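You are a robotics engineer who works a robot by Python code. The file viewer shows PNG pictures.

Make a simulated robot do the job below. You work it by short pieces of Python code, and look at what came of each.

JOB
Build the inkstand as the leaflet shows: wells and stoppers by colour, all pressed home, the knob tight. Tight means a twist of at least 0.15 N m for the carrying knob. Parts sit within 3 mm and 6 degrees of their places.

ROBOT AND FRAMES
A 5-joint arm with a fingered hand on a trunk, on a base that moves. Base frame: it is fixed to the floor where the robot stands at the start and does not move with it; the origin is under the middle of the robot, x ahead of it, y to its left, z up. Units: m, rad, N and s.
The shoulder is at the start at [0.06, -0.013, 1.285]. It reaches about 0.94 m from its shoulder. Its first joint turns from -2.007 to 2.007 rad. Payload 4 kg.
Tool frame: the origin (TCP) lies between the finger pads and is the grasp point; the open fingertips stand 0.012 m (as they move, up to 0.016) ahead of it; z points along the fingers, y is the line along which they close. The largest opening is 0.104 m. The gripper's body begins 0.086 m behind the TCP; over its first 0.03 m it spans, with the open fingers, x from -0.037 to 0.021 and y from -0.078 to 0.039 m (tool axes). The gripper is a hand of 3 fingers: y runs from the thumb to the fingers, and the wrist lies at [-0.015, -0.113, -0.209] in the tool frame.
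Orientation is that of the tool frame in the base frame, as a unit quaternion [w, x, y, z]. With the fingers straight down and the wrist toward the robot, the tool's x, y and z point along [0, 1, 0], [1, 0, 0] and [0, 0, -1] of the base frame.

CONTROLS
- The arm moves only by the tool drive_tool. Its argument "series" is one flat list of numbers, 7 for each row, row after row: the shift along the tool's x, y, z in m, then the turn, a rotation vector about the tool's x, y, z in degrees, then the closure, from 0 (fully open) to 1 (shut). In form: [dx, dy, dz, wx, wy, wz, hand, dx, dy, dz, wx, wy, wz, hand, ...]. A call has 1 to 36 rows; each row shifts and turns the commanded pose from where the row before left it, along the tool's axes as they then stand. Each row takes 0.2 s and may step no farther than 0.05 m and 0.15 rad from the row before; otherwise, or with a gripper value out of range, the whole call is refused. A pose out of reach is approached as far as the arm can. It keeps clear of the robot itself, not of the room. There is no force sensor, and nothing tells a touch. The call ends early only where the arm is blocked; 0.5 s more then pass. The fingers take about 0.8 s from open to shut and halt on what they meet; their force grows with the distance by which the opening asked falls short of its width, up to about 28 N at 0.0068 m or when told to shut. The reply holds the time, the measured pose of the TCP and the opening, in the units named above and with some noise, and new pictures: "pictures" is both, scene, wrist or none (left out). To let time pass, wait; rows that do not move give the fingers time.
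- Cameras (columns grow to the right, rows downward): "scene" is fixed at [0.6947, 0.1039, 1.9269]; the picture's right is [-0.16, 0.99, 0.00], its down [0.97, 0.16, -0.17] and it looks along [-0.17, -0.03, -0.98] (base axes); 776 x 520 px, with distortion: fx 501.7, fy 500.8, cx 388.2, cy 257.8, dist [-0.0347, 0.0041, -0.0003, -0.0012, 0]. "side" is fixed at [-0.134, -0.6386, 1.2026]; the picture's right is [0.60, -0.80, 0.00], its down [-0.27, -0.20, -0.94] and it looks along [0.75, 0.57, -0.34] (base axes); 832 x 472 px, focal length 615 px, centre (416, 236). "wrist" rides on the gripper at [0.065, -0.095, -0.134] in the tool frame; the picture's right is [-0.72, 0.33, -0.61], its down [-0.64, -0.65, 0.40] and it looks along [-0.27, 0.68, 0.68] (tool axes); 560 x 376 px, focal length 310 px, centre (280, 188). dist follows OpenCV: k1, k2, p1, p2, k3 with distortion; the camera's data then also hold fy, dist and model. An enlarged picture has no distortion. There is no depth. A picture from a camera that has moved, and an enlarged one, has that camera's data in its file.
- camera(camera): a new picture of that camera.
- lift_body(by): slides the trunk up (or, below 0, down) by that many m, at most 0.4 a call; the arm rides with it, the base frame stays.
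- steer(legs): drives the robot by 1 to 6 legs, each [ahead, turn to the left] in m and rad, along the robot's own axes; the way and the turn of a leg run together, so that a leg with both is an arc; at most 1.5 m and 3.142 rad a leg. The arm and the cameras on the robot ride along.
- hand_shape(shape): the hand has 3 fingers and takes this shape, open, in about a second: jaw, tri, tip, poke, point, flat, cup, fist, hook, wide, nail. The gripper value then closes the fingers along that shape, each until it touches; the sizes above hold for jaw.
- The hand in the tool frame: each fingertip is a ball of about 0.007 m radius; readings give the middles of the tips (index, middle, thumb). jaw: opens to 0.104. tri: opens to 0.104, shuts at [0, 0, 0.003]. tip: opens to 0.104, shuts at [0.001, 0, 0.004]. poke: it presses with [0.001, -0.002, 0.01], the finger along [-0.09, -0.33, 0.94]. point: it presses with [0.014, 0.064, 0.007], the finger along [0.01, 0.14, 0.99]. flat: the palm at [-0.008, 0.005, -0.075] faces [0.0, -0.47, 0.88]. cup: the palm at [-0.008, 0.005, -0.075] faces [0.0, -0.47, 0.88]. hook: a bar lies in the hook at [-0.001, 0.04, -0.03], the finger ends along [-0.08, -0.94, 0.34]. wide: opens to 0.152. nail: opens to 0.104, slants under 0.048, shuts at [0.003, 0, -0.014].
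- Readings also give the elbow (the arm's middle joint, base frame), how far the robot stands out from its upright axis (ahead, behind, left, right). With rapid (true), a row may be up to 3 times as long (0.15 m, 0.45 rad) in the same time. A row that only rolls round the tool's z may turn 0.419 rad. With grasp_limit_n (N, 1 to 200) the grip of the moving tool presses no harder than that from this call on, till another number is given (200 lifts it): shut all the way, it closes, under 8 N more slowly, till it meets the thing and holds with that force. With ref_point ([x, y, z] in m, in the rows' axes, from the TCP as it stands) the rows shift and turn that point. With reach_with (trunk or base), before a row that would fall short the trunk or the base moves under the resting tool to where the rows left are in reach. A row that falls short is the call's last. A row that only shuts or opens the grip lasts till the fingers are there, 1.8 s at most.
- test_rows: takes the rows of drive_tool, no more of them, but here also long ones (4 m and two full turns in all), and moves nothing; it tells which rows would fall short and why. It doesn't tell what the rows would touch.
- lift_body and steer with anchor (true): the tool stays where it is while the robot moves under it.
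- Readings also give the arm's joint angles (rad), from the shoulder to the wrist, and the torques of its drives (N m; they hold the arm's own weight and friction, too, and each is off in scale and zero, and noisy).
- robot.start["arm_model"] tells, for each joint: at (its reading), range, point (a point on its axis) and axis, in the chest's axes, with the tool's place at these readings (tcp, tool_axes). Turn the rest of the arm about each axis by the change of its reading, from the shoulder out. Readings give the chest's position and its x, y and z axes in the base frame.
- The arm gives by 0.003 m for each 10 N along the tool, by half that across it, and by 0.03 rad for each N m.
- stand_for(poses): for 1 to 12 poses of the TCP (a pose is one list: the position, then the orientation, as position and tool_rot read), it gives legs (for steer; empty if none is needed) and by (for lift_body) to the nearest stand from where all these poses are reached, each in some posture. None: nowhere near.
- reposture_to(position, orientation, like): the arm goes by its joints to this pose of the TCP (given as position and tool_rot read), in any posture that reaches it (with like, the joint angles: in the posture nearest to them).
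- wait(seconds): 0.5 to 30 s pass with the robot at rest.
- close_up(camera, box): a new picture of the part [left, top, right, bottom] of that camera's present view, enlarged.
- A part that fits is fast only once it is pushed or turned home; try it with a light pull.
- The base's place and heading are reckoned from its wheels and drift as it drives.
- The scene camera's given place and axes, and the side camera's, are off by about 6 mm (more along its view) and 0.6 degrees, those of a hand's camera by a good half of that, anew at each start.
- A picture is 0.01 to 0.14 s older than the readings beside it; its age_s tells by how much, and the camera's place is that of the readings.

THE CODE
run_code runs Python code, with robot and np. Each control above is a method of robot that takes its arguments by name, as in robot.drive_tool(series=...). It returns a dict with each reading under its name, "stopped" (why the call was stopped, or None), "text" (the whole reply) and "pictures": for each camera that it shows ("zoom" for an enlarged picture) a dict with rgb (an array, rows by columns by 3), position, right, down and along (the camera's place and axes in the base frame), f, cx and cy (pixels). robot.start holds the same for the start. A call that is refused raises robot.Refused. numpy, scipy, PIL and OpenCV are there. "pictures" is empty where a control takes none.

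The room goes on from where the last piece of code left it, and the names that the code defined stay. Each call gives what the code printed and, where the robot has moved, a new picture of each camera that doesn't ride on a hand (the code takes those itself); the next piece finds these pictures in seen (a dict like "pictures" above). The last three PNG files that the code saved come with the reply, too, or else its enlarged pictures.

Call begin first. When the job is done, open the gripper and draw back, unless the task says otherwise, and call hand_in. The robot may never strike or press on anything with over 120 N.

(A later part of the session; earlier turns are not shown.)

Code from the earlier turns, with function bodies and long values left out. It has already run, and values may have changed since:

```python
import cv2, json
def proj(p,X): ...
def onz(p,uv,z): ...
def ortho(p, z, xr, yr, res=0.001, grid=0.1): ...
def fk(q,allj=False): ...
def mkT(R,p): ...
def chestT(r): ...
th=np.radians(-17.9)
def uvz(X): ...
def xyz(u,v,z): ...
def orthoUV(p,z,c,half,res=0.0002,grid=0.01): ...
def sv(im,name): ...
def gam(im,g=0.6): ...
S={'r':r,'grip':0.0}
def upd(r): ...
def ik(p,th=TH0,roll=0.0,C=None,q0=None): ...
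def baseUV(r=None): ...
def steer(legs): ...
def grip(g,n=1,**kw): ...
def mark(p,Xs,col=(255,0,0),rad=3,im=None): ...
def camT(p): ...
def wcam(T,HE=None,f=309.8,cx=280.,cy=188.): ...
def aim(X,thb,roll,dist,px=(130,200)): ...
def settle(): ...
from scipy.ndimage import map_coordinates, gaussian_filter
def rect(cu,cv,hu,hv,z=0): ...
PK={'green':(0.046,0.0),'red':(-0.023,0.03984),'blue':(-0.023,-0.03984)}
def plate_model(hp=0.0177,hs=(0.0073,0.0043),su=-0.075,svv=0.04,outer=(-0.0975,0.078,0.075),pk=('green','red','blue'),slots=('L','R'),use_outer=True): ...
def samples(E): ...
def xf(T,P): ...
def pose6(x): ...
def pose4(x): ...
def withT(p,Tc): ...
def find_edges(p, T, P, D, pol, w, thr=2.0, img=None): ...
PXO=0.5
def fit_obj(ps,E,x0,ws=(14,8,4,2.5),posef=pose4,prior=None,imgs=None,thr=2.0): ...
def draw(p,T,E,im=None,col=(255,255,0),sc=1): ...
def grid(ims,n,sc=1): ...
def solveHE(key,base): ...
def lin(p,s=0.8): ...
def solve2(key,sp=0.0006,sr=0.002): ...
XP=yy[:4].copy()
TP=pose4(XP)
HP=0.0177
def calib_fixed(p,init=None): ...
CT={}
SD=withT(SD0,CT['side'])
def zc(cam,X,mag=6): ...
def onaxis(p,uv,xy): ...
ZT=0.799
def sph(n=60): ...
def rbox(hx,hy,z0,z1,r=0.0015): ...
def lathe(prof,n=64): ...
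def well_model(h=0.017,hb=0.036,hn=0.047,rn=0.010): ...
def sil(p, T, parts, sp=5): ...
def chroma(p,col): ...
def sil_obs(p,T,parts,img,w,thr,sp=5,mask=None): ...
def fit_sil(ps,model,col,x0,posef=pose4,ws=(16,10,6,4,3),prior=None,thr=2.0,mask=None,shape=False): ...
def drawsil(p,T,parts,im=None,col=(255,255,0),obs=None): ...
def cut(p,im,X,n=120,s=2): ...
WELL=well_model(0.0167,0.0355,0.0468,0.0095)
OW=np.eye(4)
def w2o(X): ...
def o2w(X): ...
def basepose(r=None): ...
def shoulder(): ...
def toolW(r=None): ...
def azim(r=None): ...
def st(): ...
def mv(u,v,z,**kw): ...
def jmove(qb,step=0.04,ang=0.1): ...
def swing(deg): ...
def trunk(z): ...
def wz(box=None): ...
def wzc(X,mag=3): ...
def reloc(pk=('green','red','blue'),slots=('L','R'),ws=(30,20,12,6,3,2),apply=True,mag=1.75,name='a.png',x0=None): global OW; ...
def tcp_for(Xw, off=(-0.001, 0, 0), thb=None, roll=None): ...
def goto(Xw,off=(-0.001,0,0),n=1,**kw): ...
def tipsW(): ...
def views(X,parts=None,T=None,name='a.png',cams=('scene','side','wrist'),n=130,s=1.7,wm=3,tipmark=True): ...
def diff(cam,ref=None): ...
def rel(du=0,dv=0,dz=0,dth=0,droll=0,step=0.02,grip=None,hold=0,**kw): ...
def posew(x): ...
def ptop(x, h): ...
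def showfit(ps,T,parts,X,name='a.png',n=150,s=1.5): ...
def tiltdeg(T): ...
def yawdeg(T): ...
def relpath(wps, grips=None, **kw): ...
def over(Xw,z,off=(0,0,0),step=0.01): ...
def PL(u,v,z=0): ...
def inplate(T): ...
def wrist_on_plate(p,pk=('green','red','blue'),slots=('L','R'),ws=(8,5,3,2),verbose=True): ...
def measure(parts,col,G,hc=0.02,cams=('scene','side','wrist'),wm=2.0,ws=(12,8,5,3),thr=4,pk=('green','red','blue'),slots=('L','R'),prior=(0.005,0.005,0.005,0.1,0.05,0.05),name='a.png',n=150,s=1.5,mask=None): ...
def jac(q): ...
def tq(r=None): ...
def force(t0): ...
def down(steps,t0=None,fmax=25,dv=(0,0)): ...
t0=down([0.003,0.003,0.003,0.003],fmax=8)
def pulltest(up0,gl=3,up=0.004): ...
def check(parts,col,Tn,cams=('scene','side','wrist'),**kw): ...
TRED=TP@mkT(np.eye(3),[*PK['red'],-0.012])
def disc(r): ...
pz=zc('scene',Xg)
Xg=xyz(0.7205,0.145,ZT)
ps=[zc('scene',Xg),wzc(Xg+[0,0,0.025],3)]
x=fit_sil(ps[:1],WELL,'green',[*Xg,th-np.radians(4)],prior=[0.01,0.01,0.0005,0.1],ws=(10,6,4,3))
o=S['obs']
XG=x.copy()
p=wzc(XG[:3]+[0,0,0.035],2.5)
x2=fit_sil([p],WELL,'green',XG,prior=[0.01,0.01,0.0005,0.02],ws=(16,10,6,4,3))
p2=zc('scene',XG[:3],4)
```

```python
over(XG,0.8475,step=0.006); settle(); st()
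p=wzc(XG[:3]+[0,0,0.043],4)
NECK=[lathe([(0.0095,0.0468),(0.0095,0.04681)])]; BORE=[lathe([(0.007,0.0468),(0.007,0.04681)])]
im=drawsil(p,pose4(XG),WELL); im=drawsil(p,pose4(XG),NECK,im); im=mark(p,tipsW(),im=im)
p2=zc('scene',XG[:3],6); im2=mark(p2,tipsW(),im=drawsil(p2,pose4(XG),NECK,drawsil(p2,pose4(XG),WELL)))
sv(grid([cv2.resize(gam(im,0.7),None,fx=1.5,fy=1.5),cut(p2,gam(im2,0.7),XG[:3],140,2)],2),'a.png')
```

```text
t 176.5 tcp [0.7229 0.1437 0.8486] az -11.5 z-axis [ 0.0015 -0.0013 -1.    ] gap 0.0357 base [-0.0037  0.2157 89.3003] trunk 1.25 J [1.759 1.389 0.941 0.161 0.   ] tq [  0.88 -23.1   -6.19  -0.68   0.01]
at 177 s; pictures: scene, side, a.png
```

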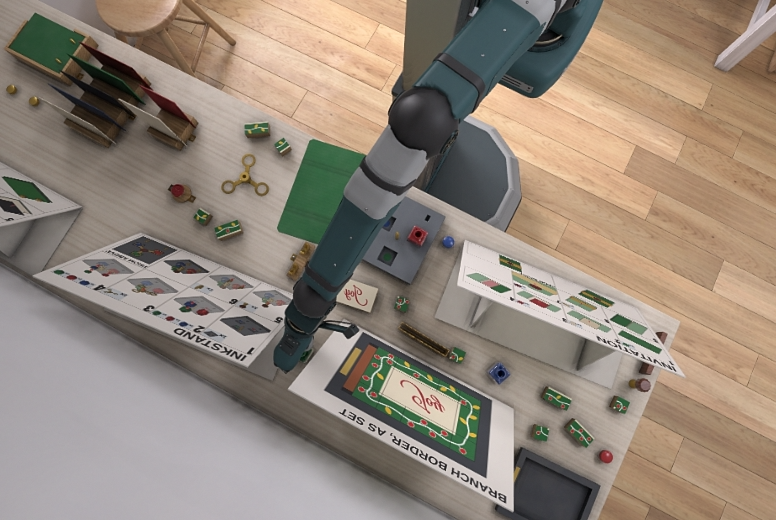

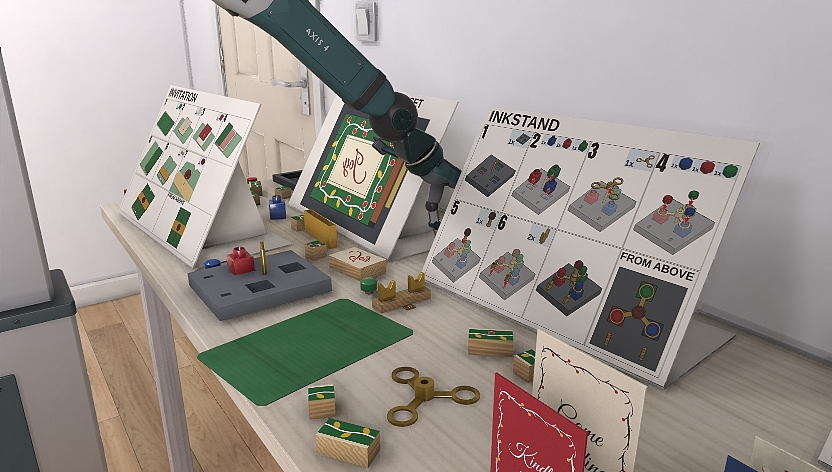

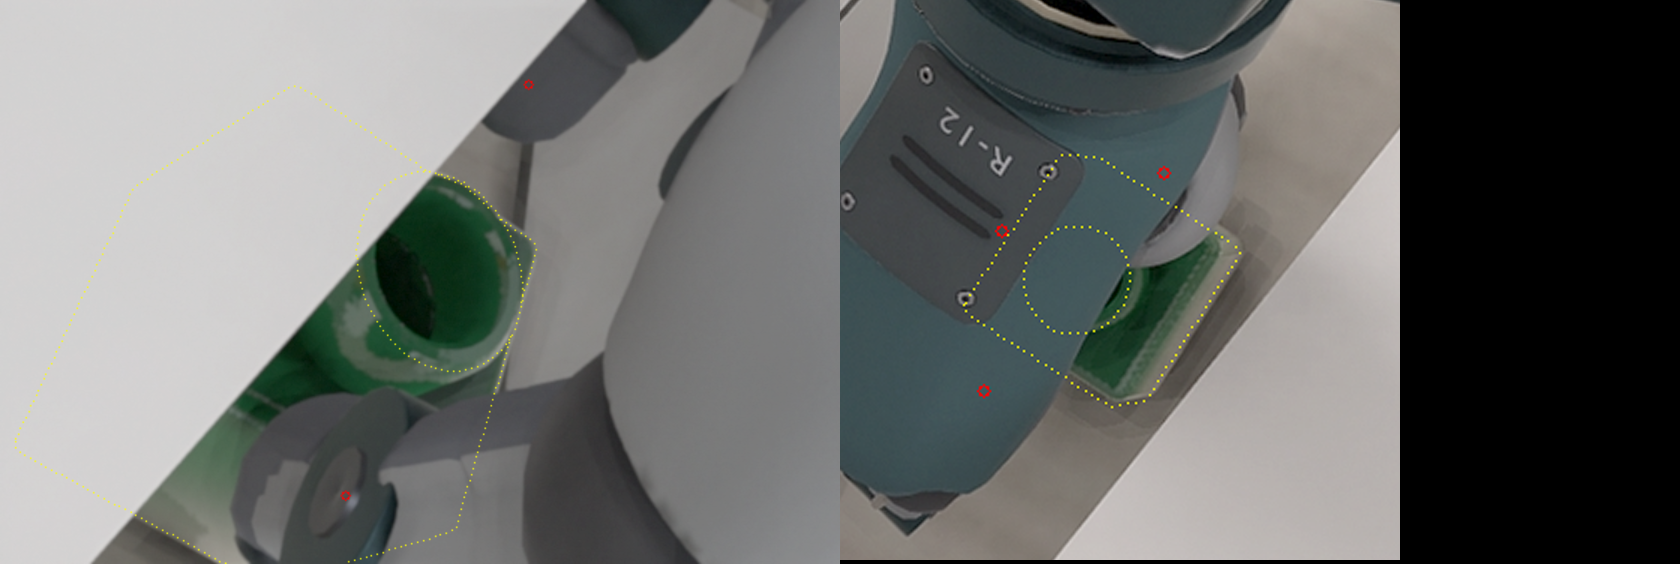

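```python
rel(-0.0004,0.0003,-0.0015); st()
grip(1.0,1,grasp_limit_n=6); st(); print(S['r']['fingertips'])
grip(1.0,2,grasp_limit_n=12); st(); print(S['r']['fingertips'])
Tg=pose4(XG); G=np.linalg.inv(toolW())@Tg
if S['r']['finger_gap']>0.012:
    rel(0,0,0.012,step=0.004); settle(); st(); print(S['r']['fingertips'])
T=toolW()@G; p=wzc(xf(T,np.array([0,0,0.035]))[0],3)
im=drawsil(p,T,WELL); im=drawsil(p,T,NECK,im); sv(cv2.resize(gam(mark(p,tipsW(),im=im),0.7),None,fx=1.5,fy=1.5),'a.png')
```

```text
t 177.0 tcp [0.7227 0.1427 0.8476] az -11.5 z-axis [ 0.0015 -0.0013 -1.    ] gap 0.0357 base [-0.0037  0.2157 89.3003] trunk 1.25 J [1.759 1.393 0.937 0.162 0.   ] tq [  0.92 -22.88  -6.24  -0.78   0.01]
t 178.9 tcp [0.723  0.1416 0.8474] az -11.5 z-axis [ 0.0043 -0.0011 -1.    ] gap 0.0175 base [-0.0039  0.2156 89.3003] trunk 1.25 J [1.759 1.393 0.939 0.159 0.   ] tq [  0.78 -22.05  -5.13  -0.43   0.02]
[[-0.0007, 0.0143, 0.0045], [-0.0091, -0.0035, -0.0525], [-0.0004, -0.0158, 0.0026]]
t 179.7 tcp [0.7228 0.1416 0.8472] az -11.5 z-axis [ 0.0043 -0.0011 -1.    ] gap 0.0162 base [-0.0038  0.2156 89.3003] trunk 1.25 J [1.759 1.393 0.939 0.161 0.   ] tq [  0.55 -21.56  -5.85  -0.48   0.  ]
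[[-0.0001, 0.0137, 0.0032], [-0.008, -0.0019, -0.0585], [-0.0001, -0.0151, 0.0029]]
t 181.4 tcp [0.722  0.1438 0.8602] az -11.5 z-axis [ 0.0028  0.0002 -1.    ] gap 0.0163 base [-0.0036  0.2157 89.3003] trunk 1.25 J [1.759 1.356 0.974 0.161 0.   ] tq [  0.82 -23.49  -6.53  -0.84   0.03]
[[-0.0001, 0.0137, 0.0032], [-0.008, -0.0019, -0.0585], [-0.0001, -0.0151, 0.0029]]
at 181 s; pictures: scene, side, a.png
```

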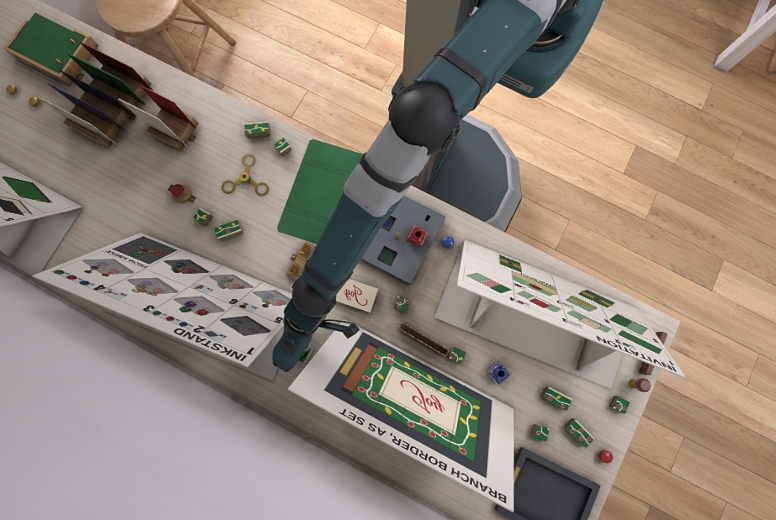

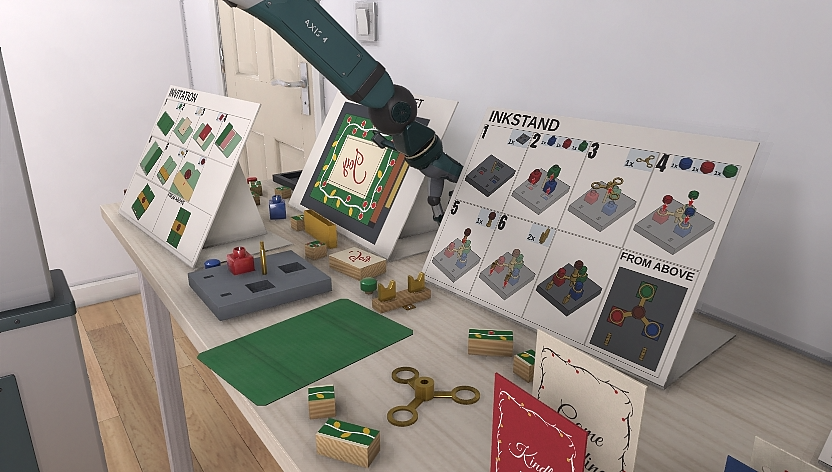

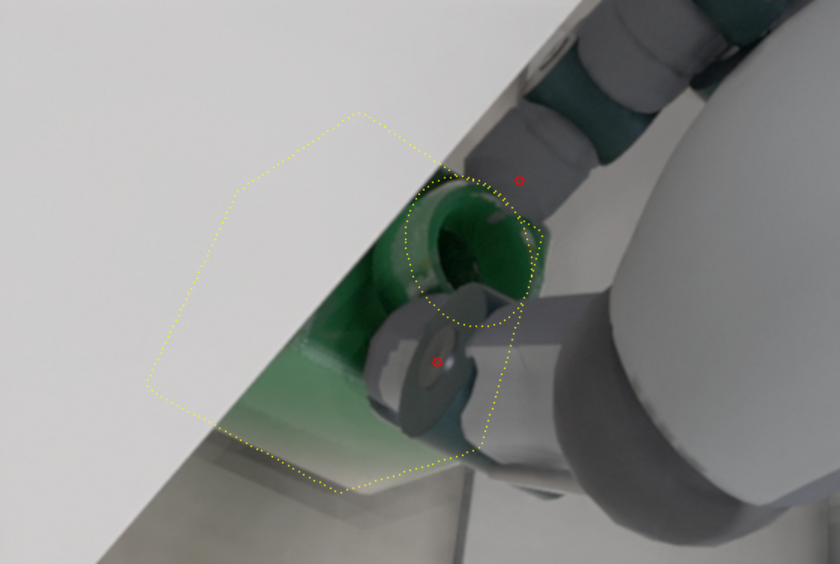

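```python
relpath([(-0.005,0.001,0.008),(-0.015,0.003,0.018),(-0.03,0.006,0.028),(-0.05,0.01,0.034)]); rel(-0.08,0.016,0,step=0.015); print(S['r']['finger_gap'])
rel(-0.08,0.04,0,step=0.015); settle(); st()
Tw=measure(WELL,'green',G,ws=(20,12,8,5,3),thr=2,pk=('green',),prior=(0.005,0.005,0.005,0.1,0.1,0.1)); G=np.linalg.inv(toolW())@Tw; print(G)
```

```text
0.0161
t 187.6 tcp [0.5132 0.2128 0.8932] az -8.7 z-axis [ 0.0056  0.0005 -1.    ] gap 0.0158 base [-0.0037  0.2157 89.3003] trunk 1.25 J [ 1.709  0.881  2.021 -0.412  0.   ] tq [  0.86 -17.09  -3.1   -0.85   0.04]
wrist sees plate off [ 0.0014 -0.0006  0.    ] -0.04 0.04 22
in plate: pos mm [111.6303   3.5692  21.8697] yaw -0.7 tilt [-0.3  0.1] (np.float64(0.65), [11, 103, 58])
[[ 0.1277  0.9918  0.0031  0.0022]
 [ 0.9918 -0.1277  0.0002 -0.0012]
 [ 0.0006  0.003  -1.      0.0482]
 [ 0.      0.      0.      1.    ]]
at 188 s; pictures: scene, side, a.png
```

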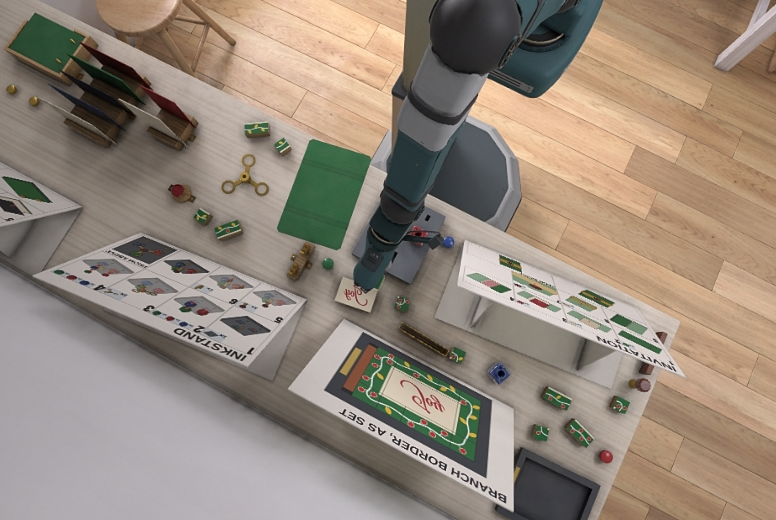

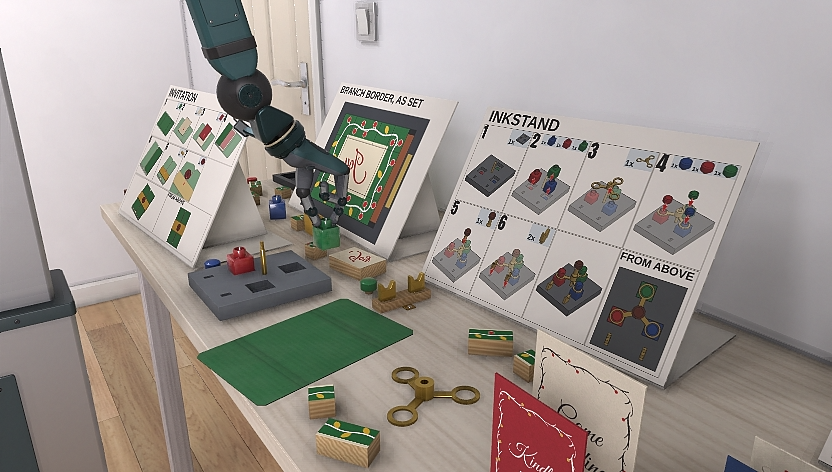

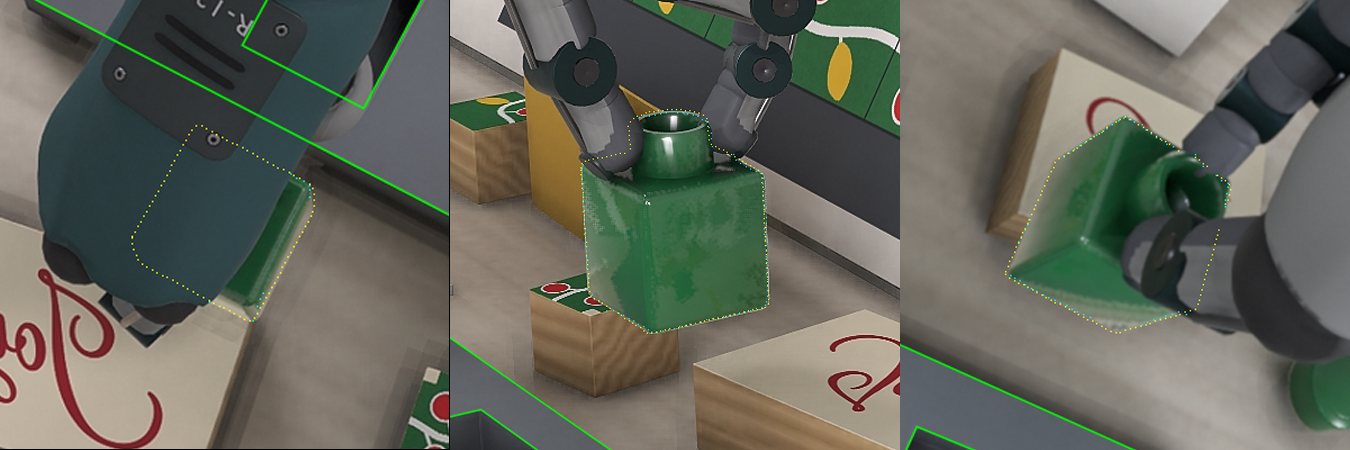

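```python
def yaw_at(Xw,G):
    p=tcp_for(Xw,G[:3,3]); q,ok=ik(p,S['th'],S['roll']); return inplate(OW@chestT(S['r'])@fk(q)@G)[1]
print(yaw_at(PL(*PK['green']),G))
steer([[-0.017,0]]); print(baseUV(),yaw_at(PL(*PK['green']),G))
over(PL(*PK['green']),XP[2]+0.022,off=G[:3,3],step=0.015); over(PL(*PK['green']),XP[2]+0.008,off=G[:3,3]); settle(); st()
Tw=measure(WELL,'green',G,thr=2,pk=('green',)); G=np.linalg.inv(toolW())@Tw
```

```text
-2.2438481753658253
[-0.0039  0.1987 89.313 ] -0.0908265043133019
t 191.7 tcp [0.4479 0.2115 0.8763] az -8.1 z-axis [ 0.0084  0.0008 -1.    ] gap 0.0152 base [-0.004   0.1982 89.313 ] trunk 1.2495 J [ 1.696  0.88   2.217 -0.607  0.003] tq [  0.94 -16.04  -1.88  -0.81   0.03]
wrist sees plate off [ 0.0011 -0.001   0.0006] -0.32 0.32 36
in plate: pos mm [45.8853  0.2316  5.3806] yaw 2.8 tilt [1.2 1.1] (np.float64(0.67), [28, 107, 56])
at 192 s; pictures: scene, side, a.png
```

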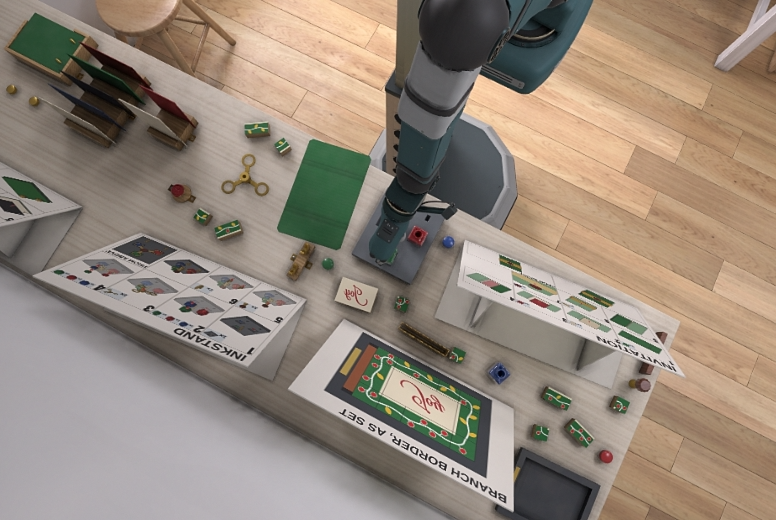

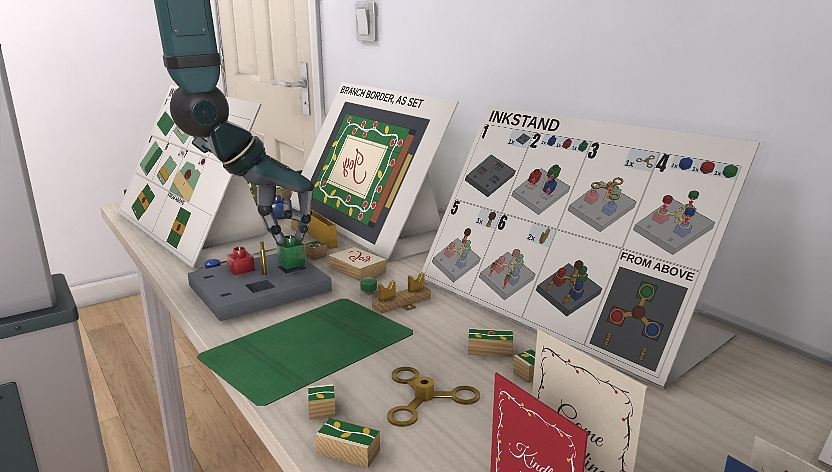

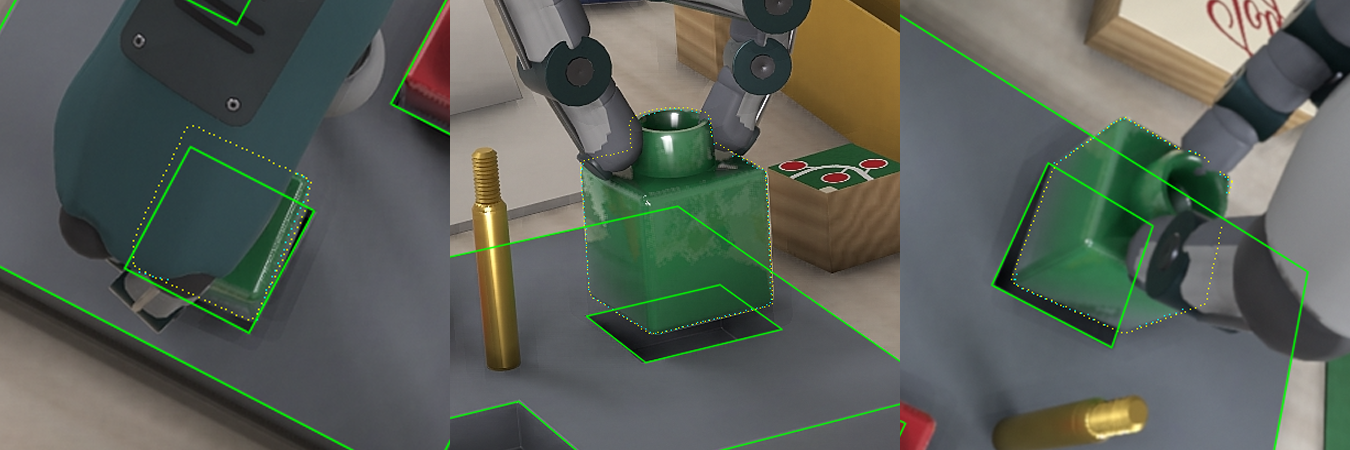

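```python
def orthoP(p,z,c,half,res=0.00012,lines=None):
    us=np.arange(c[0]+half,c[0]-half,-res); vs=np.arange(c[1]+half,c[1]-half,-res)
    U,V=np.meshgrid(us,vs,indexing='ij')
    X=xf(TP,np.stack([U.ravel(),V.ravel(),np.full(U.size,z)],1))
    uv=(proj(p,X)-PXO).reshape(U.shape+(2,)).astype(np.float32)
    im=np.ascontiguousarray(gam(cv2.remap(np.asarray(p['rgb']).astype(np.uint8),uv[...,0],uv[...,1],cv2.INTER_CUBIC),0.65))
    for a,b in lines or []:
        f=lambda q:(int(round((c[1]+half-q[1])/res)),int(round((c[0]+half-q[0])/res)))
        cv2.line(im,f(a),f(b),(255,255,0),1)
    return im
ps=S['ps']; L=rect(*PK['green'],HP,HP)
sv(grid([orthoP(ps[0],0.0054+0.034,PK['green'],0.027,lines=L),orthoP(ps[1],0.0054+0.0005,PK['green'],0.027,lines=L),orthoP(ps[2],0.0054+0.0005,PK['green'],0.027,lines=L),orthoP(ps[1],0.0054+0.035,PK['green'],0.027,lines=L),orthoP(ps[2],0.0054+0.035,PK['green'],0.027,lines=L)],3),'a.png')
```

```text
at 192 s; pictures: a.png
```

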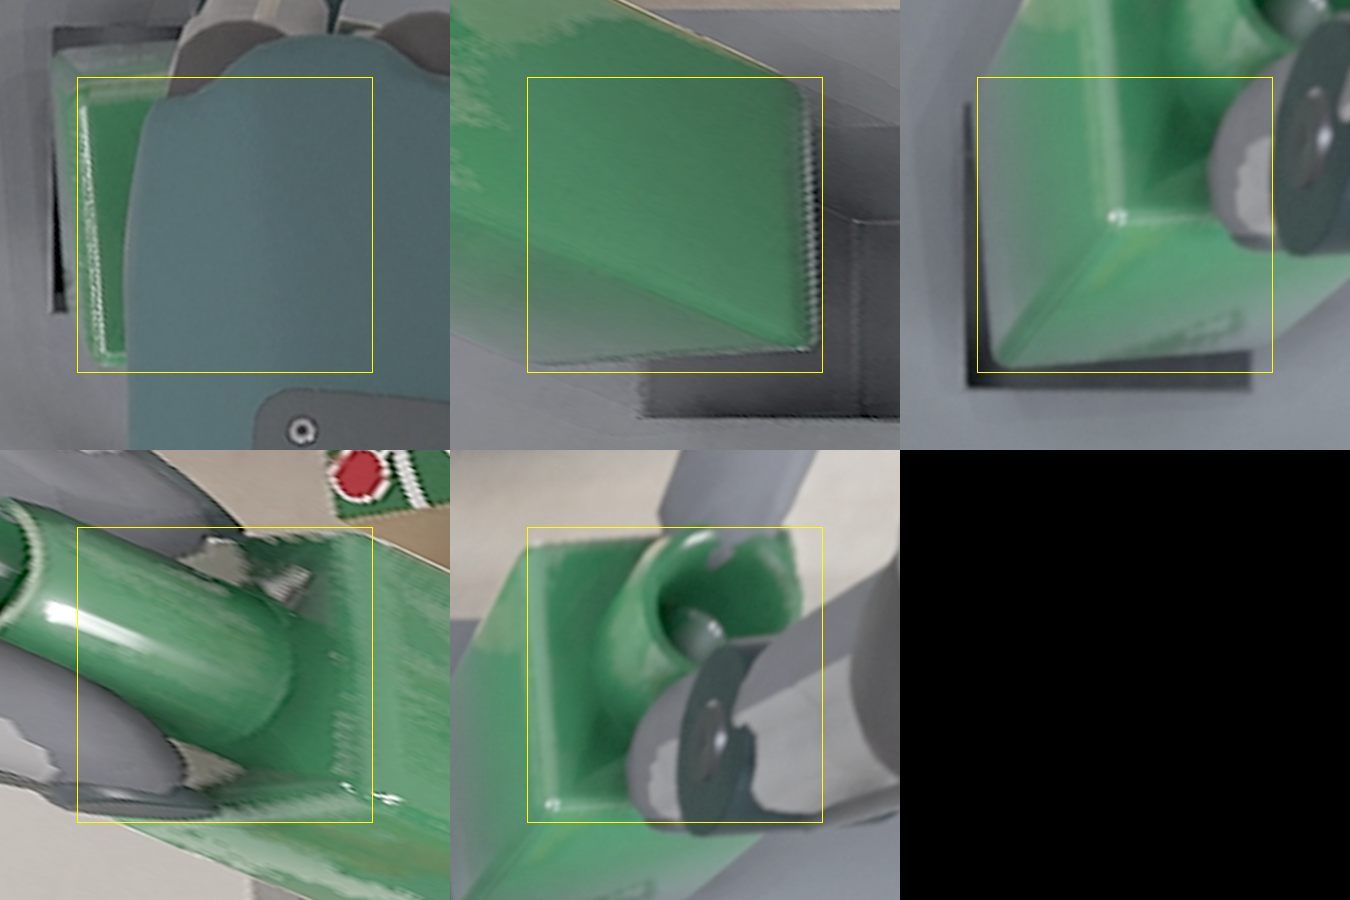

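```python
rel(0.005,0,0.012); steer([[0.029,0]]); print(baseUV())
over(PL(*PK['green']),XP[2]+0.015,off=G[:3,3],step=0.015); over(PL(*PK['green']),XP[2]+0.004,off=G[:3,3]); settle(); st()
Tw=measure(WELL,'green',G,thr=2,pk=('green',),name='b.png'); G=np.linalg.inv(toolW())@Tw; h=inplate(Tw)[0][2]; ps=S['ps']
sv(grid([orthoP(ps[0],h+0.034,PK['green'],0.027,lines=L),orthoP(ps[1],h+0.0005,PK['green'],0.027,lines=L),orthoP(ps[2],h+0.0005,PK['green'],0.027,lines=L)],3),'a.png')
```

```text
[-0.003   0.2274 89.3076]
t 195.6 tcp [0.4471 0.2098 0.8753] az -11.9 z-axis [ 0.0041  0.0017 -1.    ] gap 0.0152 base [-0.0031  0.228  89.3076] trunk 1.2507 J [ 1.761  0.883  2.206 -0.599  0.005] tq [  0.98 -16.25  -1.85  -0.79   0.01]
wrist sees plate off [ 0.0001 -0.0001  0.0012] -0.32 0.26 35
in plate: pos mm [44.6958 -1.5892  5.8129] yaw -3.3 tilt [ 0.4 -0.4] (np.float64(0.58), [21, 93, 40])
at 196 s; pictures: scene, side, b.png, a.png
```

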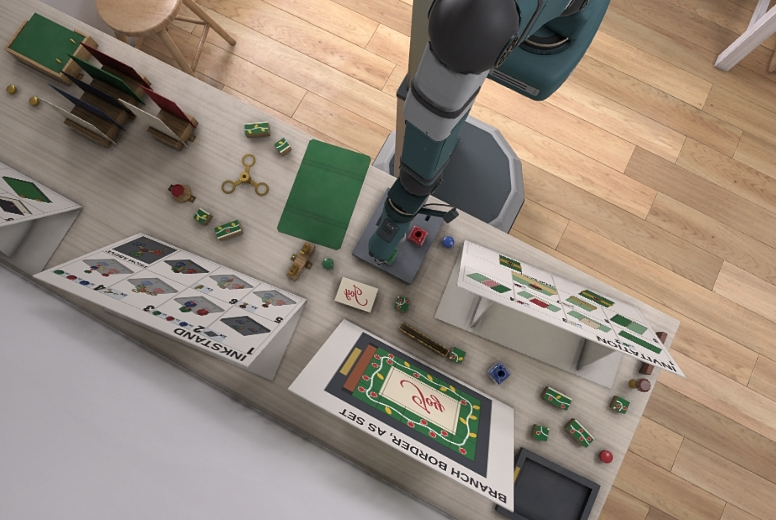

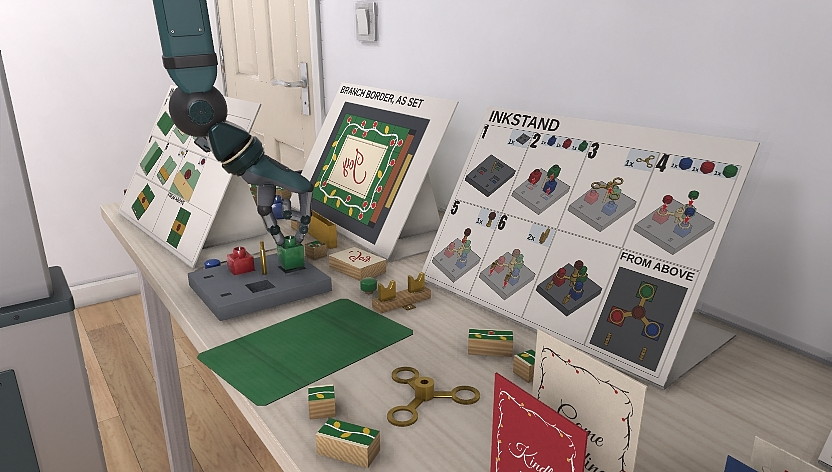

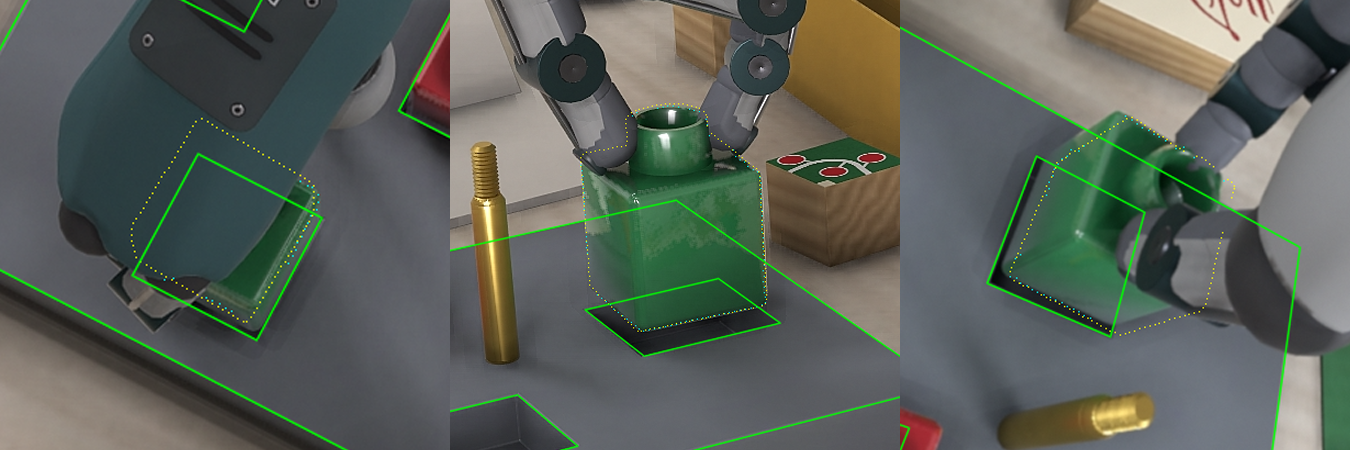

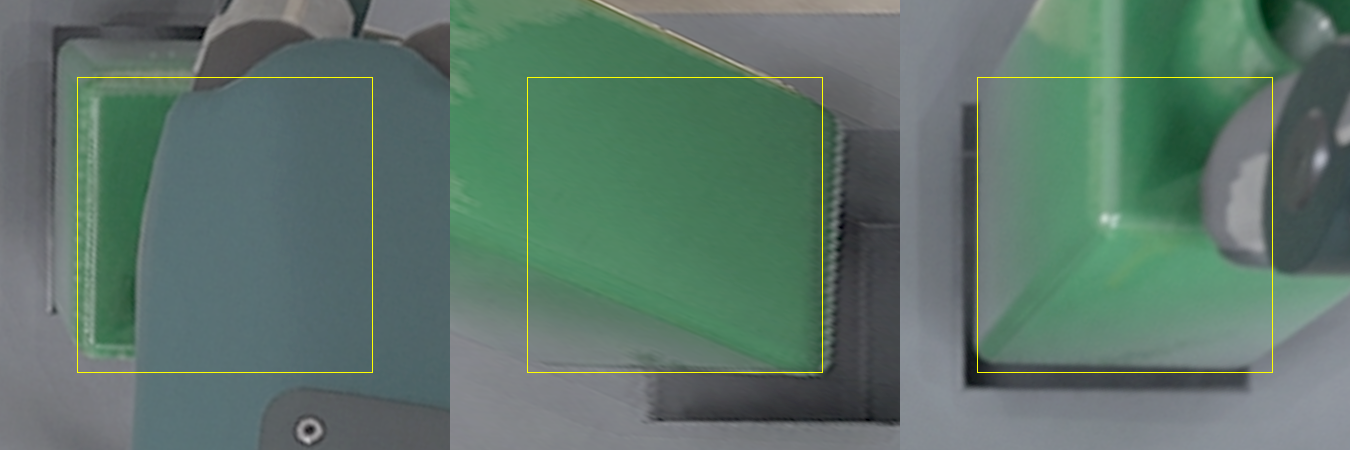

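```python
def sil_obs(p,T,parts,img,w,thr,sp=5,mask=None):
    ss=np.arange(-w-1,w+1.01,0.25); H,W=img.shape[:2]; res=[]
    chans=[img] if img.ndim==2 else [np.ascontiguousarray(img[...,k]) for k in range(img.shape[2])]
    for X,q,n,k,a,b,t in sil(p,T,parts,sp):
        if not(w+3<q[0]<W-w-3 and w+3<q[1]<H-w-3): continue
        if mask is not None and not mask(X): continue
        c=q+np.array([-1.5,0,1.5])[:,None,None]*np.array([-n[1],n[0]])+ss[None,:,None]*n
        pr=np.stack([map_coordinates(ch,[c[...,1]-PXO,c[...,0]-PXO],order=1).mean(0) for ch in chans],1)
        g=-(pr[4:]-pr[:-4]); g=g[:,0] if img.ndim==2 else np.linalg.norm(g,axis=1)
        s2=ss[2:-2]; j=np.argmax(g*np.exp(-0.5*(s2/(1.3*w))**2))
        while 0<j<len(g)-1 and max(g[j-1],g[j+1])>g[j]: j=j+1 if g[j+1]>g[j-1] else j-1
        if j==0 or j==len(g)-1 or g[j]<thr: continue
        lo=max(j-5,0); hi=min(j+6,len(g)); ww=np.clip(g[lo:hi]-0.5*g[j],0,None)
        res.append((X,q+n*(ww@s2[lo:hi]/ww.sum()),n,k,a,b,t))
    return res
chroma0=chroma
def chroma(p,col):
    if col.startswith('rgb'):
        im=gaussian_filter(np.asarray(p['rgb'],float),(0.8,0.8,0)); l=im.mean(2,keepdims=True)
        return np.concatenate([l*0.6,(im-l)*1.5],2)
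    return chroma0(p,col)
WELL2=well_model(0.017,0.036,0.047,0.0098)
x=fit_sil(ps,WELL2,'rgb',[*PL(*PK['green'],0.0046),XP[3],0,0],posef=posew,prior=(0.003,0.003,0.003,0.05,0.03,0.03),ws=(6,4,3),thr=2); print(inplate(posew(x)),S['fit'])
showfit(ps,posew(x),WELL2,x[:3]+[0,0,0.02],name='b.png')
t0=down([0.003]*5+[0.002]*4,fmax=6)
G=np.linalg.inv(toolW())@TP@mkT(np.eye(3),[*PK['green'],-0.012])
Tw=measure(WELL2,'rgb',G,thr=2,pk=('green',),ws=(6,4,3),mask=lambda X:X[2]>0.013)
```

```text
(array([0.0458, 0.0008, 0.0046]), np.float64(-3.8388436526333534), array([ 0.0442, -0.5927])) (np.float64(0.73), [38, 105, 74])
cmd 3.0 got 3.6 uv [0.4479 0.21  ] F [-0.9 -0.2  1.1] gap 0.0152
cmd 6.0 got 5.3 uv [0.4477 0.2112] F [-1.4  0.1  1.9] gap 0.0153
cmd 9.0 got 8.2 uv [0.4473 0.211 ] F [ 0.  -0.3 -1.1] gap 0.0147
cmd 12.0 got 12.1 uv [0.4483 0.2102] F [-0.3  0.7 -1.2] gap 0.0146
cmd 15.0 got 14.1 uv [0.4483 0.2113] F [-0.9 -0.1  0.1] gap 0.0146
cmd 17.0 got 15.8 uv [0.4493 0.2106] F [-1.9 -0.   5.1] gap 0.0147
cmd 19.0 got 16.1 uv [0.4494 0.2102] F [-1.6 -0.4 10.2] gap 0.0151
wrist sees plate off [ 0.0011 -0.001   0.0014] -0.08 0.35 42
in plate: pos mm [ 46.2238  -1.1978 -12.8103] yaw -2.6 tilt [0.5 2.6] (np.float64(0.48), [5, 63, 35])
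at 199 s; pictures: scene, side, b.png, a.png
```

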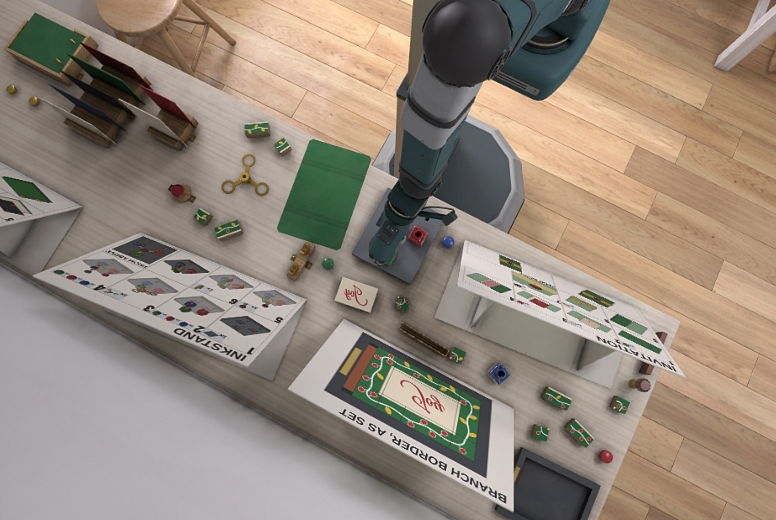

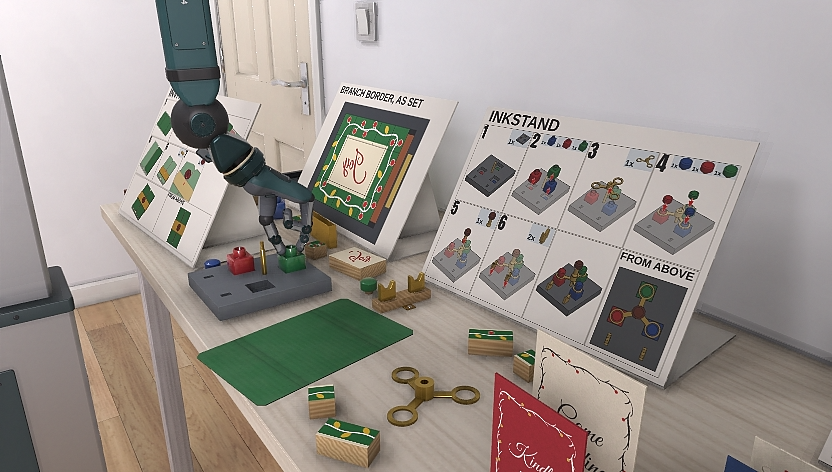

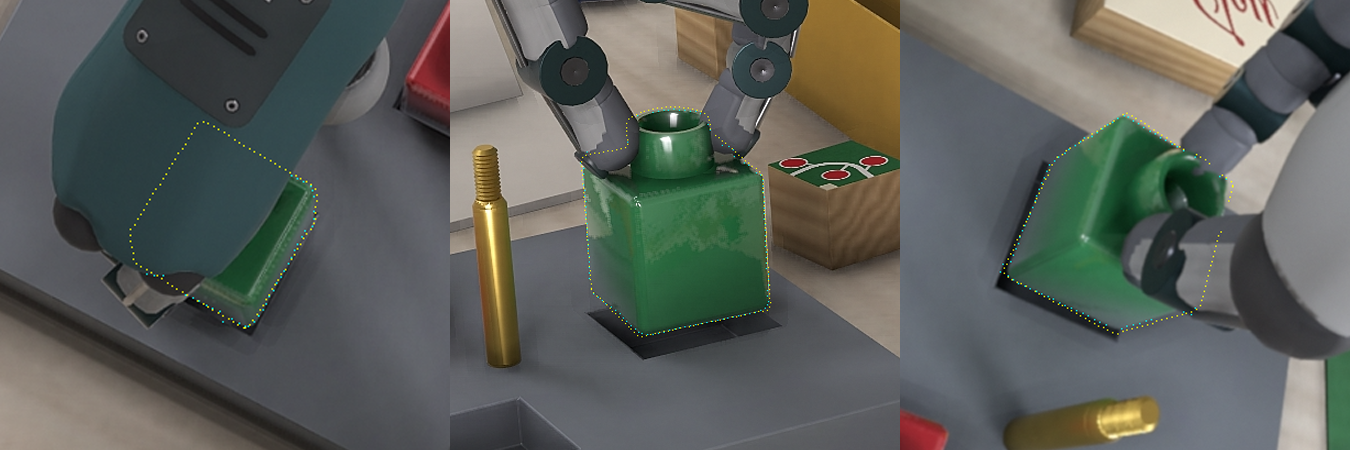

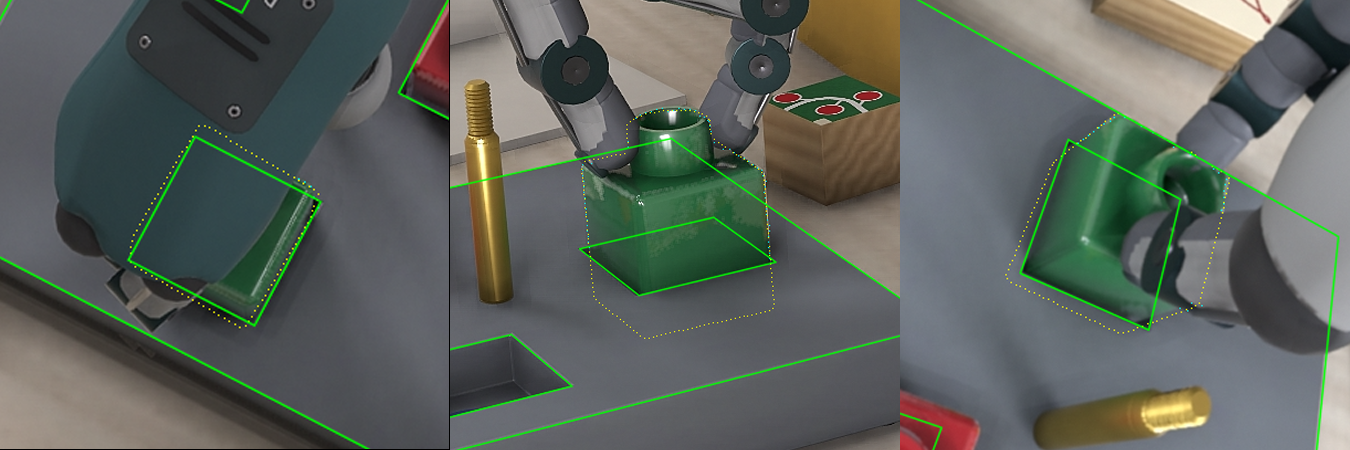

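```python
down([0.0015,0.0015],t0=t0,fmax=17); rel(0,0,0.006); print(force(t0))
grip(0.75,2); print(S['r']['finger_gap']); rel(0,0,0.05,step=0.012); mv(0.36,0.18,0.97); settle(); st()
TGRN=TP@mkT(np.eye(3),[*PK['green'],-0.012])
Tw=check(WELL,'green',TGRN,mask=lambda X:X[2]>0.013,pk=('blue',),thr=2)
sv(grid([gam(ortho(withT(robot.camera(camera='scene')['pictures']['scene'],CT['scene']),0.0,(-1.2,1.3),(-0.2,2.0),0.003,0.2),0.9)],1),'b.png')
```

```text
cmd 1.5 got -0.4 uv [0.4494 0.2104] F [-1.8 -1.9 13.6] gap 0.0157
cmd 3.0 got -0.3 uv [0.4494 0.2103] F [-3.4 -2.4 18.2] gap 0.0155
[0.0555 0.0656 2.703 ]
0.0243
t 205.4 tcp [0.3606 0.1808 0.9704] az -18.5 z-axis [ 0.0014 -0.0014 -1.    ] gap 0.0236 base [-0.0049  0.227  89.3076] trunk 1.2495 J [ 1.883  0.504  2.55  -0.56  -0.002] tq [  0.76 -11.17  -2.33  -0.67   0.  ]
wrist sees plate off [ 0.0015 -0.0016 -0.0001] 0.04 0.21 57
in plate: pos mm [ 46.496    0.4049 -11.9481] yaw -0.3 tilt [ 0.1 -1. ] (np.float64(0.38), [39, 72, 30])
at 205 s; pictures: scene, side, a.png, b.png
```

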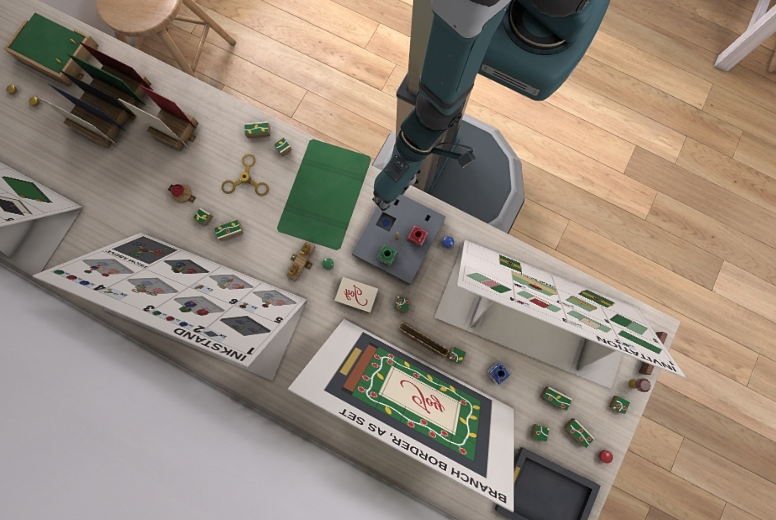

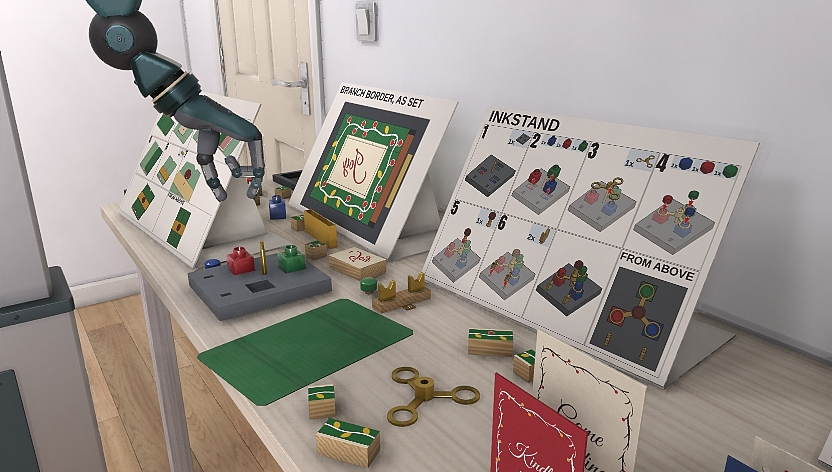

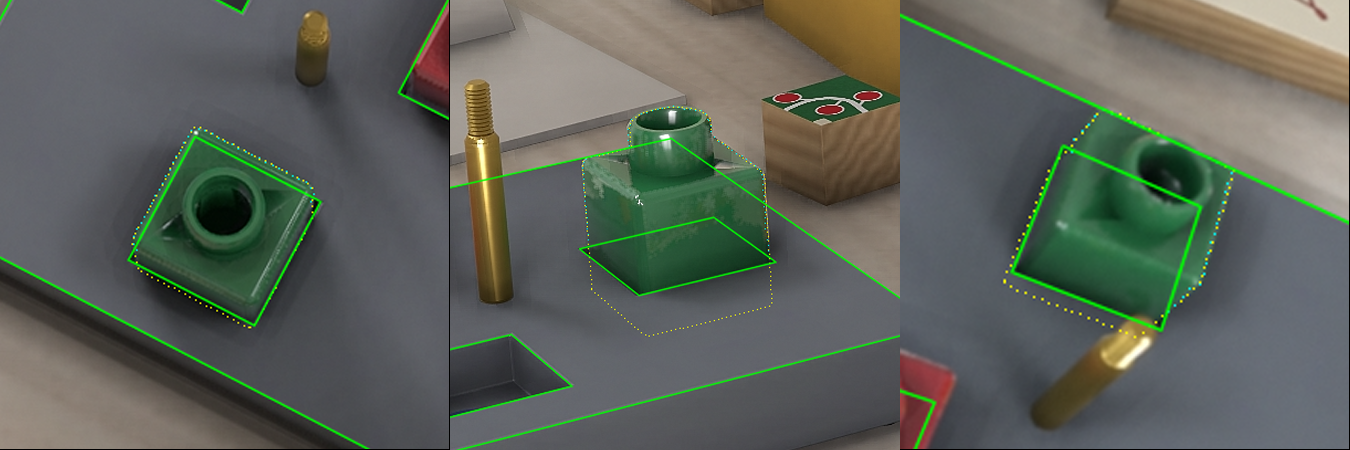

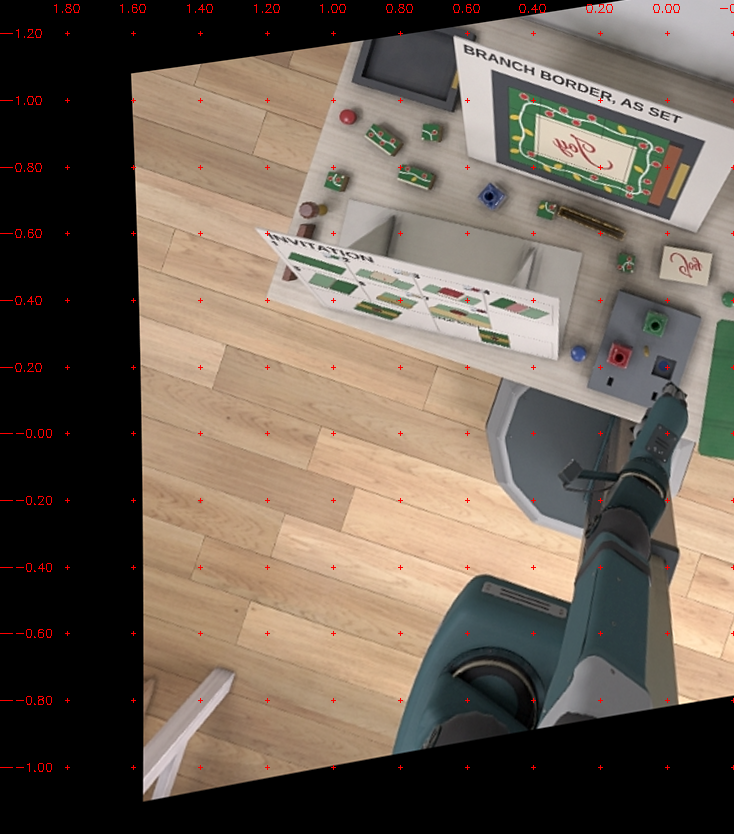

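```python
reloc(pk=('blue',),name='c.png',ws=(6,3,2))
for uv in [(5,323),(135,293)]: print('baseboard',uvz(onz(SD,uv,0)))
Xb=xyz(0.572,0.54,ZT); ps=[zc('scene',Xb),zc('side',Xb+[0,0,0.02])]
x=fit_sil(ps,WELL,'blue',[*Xb,th-np.radians(21.5)],prior=[0.02,0.02,0.002,0.05],ws=(24,16,10,6,4,3)); print('blue',uvz(x[:3]),np.degrees(x[3]-th),S['fit']); XB=x.copy()
showfit(ps,pose4(x),WELL,Xb+[0,0,0.024],s=1.5,name='a.png')
def stop_head(r=0.013,z0=0.008,z1=0.019,z2=0.0235,rt=0.009): return [lathe([(r-0.0005,z0),(r,z0+0.0005),(r,z1),(rt,z2-0.001),(0.004,z2)])]
Xs=xyz(0.5225,0.1003,ZT); ps=[zc('scene',Xs),zc('side',Xs+[0,0,0.012])]
x=fit_sil(ps,lambda x: stop_head(*x[4:9]),'green',[*Xs,0,0.013,0.008,0.019,0.0235,0.009],prior=[0.02,0.02,0.00001,0.001,1,1,1,1,0.002],shape=True); print('gstop',uvz(x[:3]),x[4:],S['fit']); XSG=x[:4].copy(); STOPH=stop_head(*x[4:9])
showfit(ps,pose4(x),STOPH,Xs+[0,0,0.012],n=80,s=3.5,name='b.png')
for nm,Xs,col in [('red',xyz(0.626,0.825,ZT),'red'),('blue',xyz(0.355,0.32,ZT),'blue')]:
    ps=[zc('scene',Xs)]
    x=fit_sil(ps,STOPH,col,[*Xs,0],prior=[0.02,0.02,0.00001,0.001],ws=(30,20,12,6,3)); print(nm,uvz(x[:3]),S['fit'])
    if nm=='red': XSR=x.copy()
    else: XSB=x.copy()
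sv(zc('side',xyz(0.5,0.9,0.5),mag=2)['rgb'],'c.png')
```

```text
plate seen off by [ 0.0014 -0.0016 -0.0001] yaw 0.05 res 0.19 102
baseboard [0.0158 2.2344 0.    ]
baseboard [0.5277 2.2312 0.    ]
blue [0.567  0.5452 0.7996] -22.801216226241937 (np.float64(0.37), [43, 93])
gstop [0.5222 0.1003 0.799 ] [0.0125 0.0084 0.0203 0.0241 0.0093] (np.float64(0.32), [44, 63])
red [0.621  0.8272 0.799 ] (np.float64(0.37), [48])
blue [0.3515 0.321  0.799 ] (np.float64(0.53), [44])
at 205 s; pictures: a.png, b.png, c.png
```

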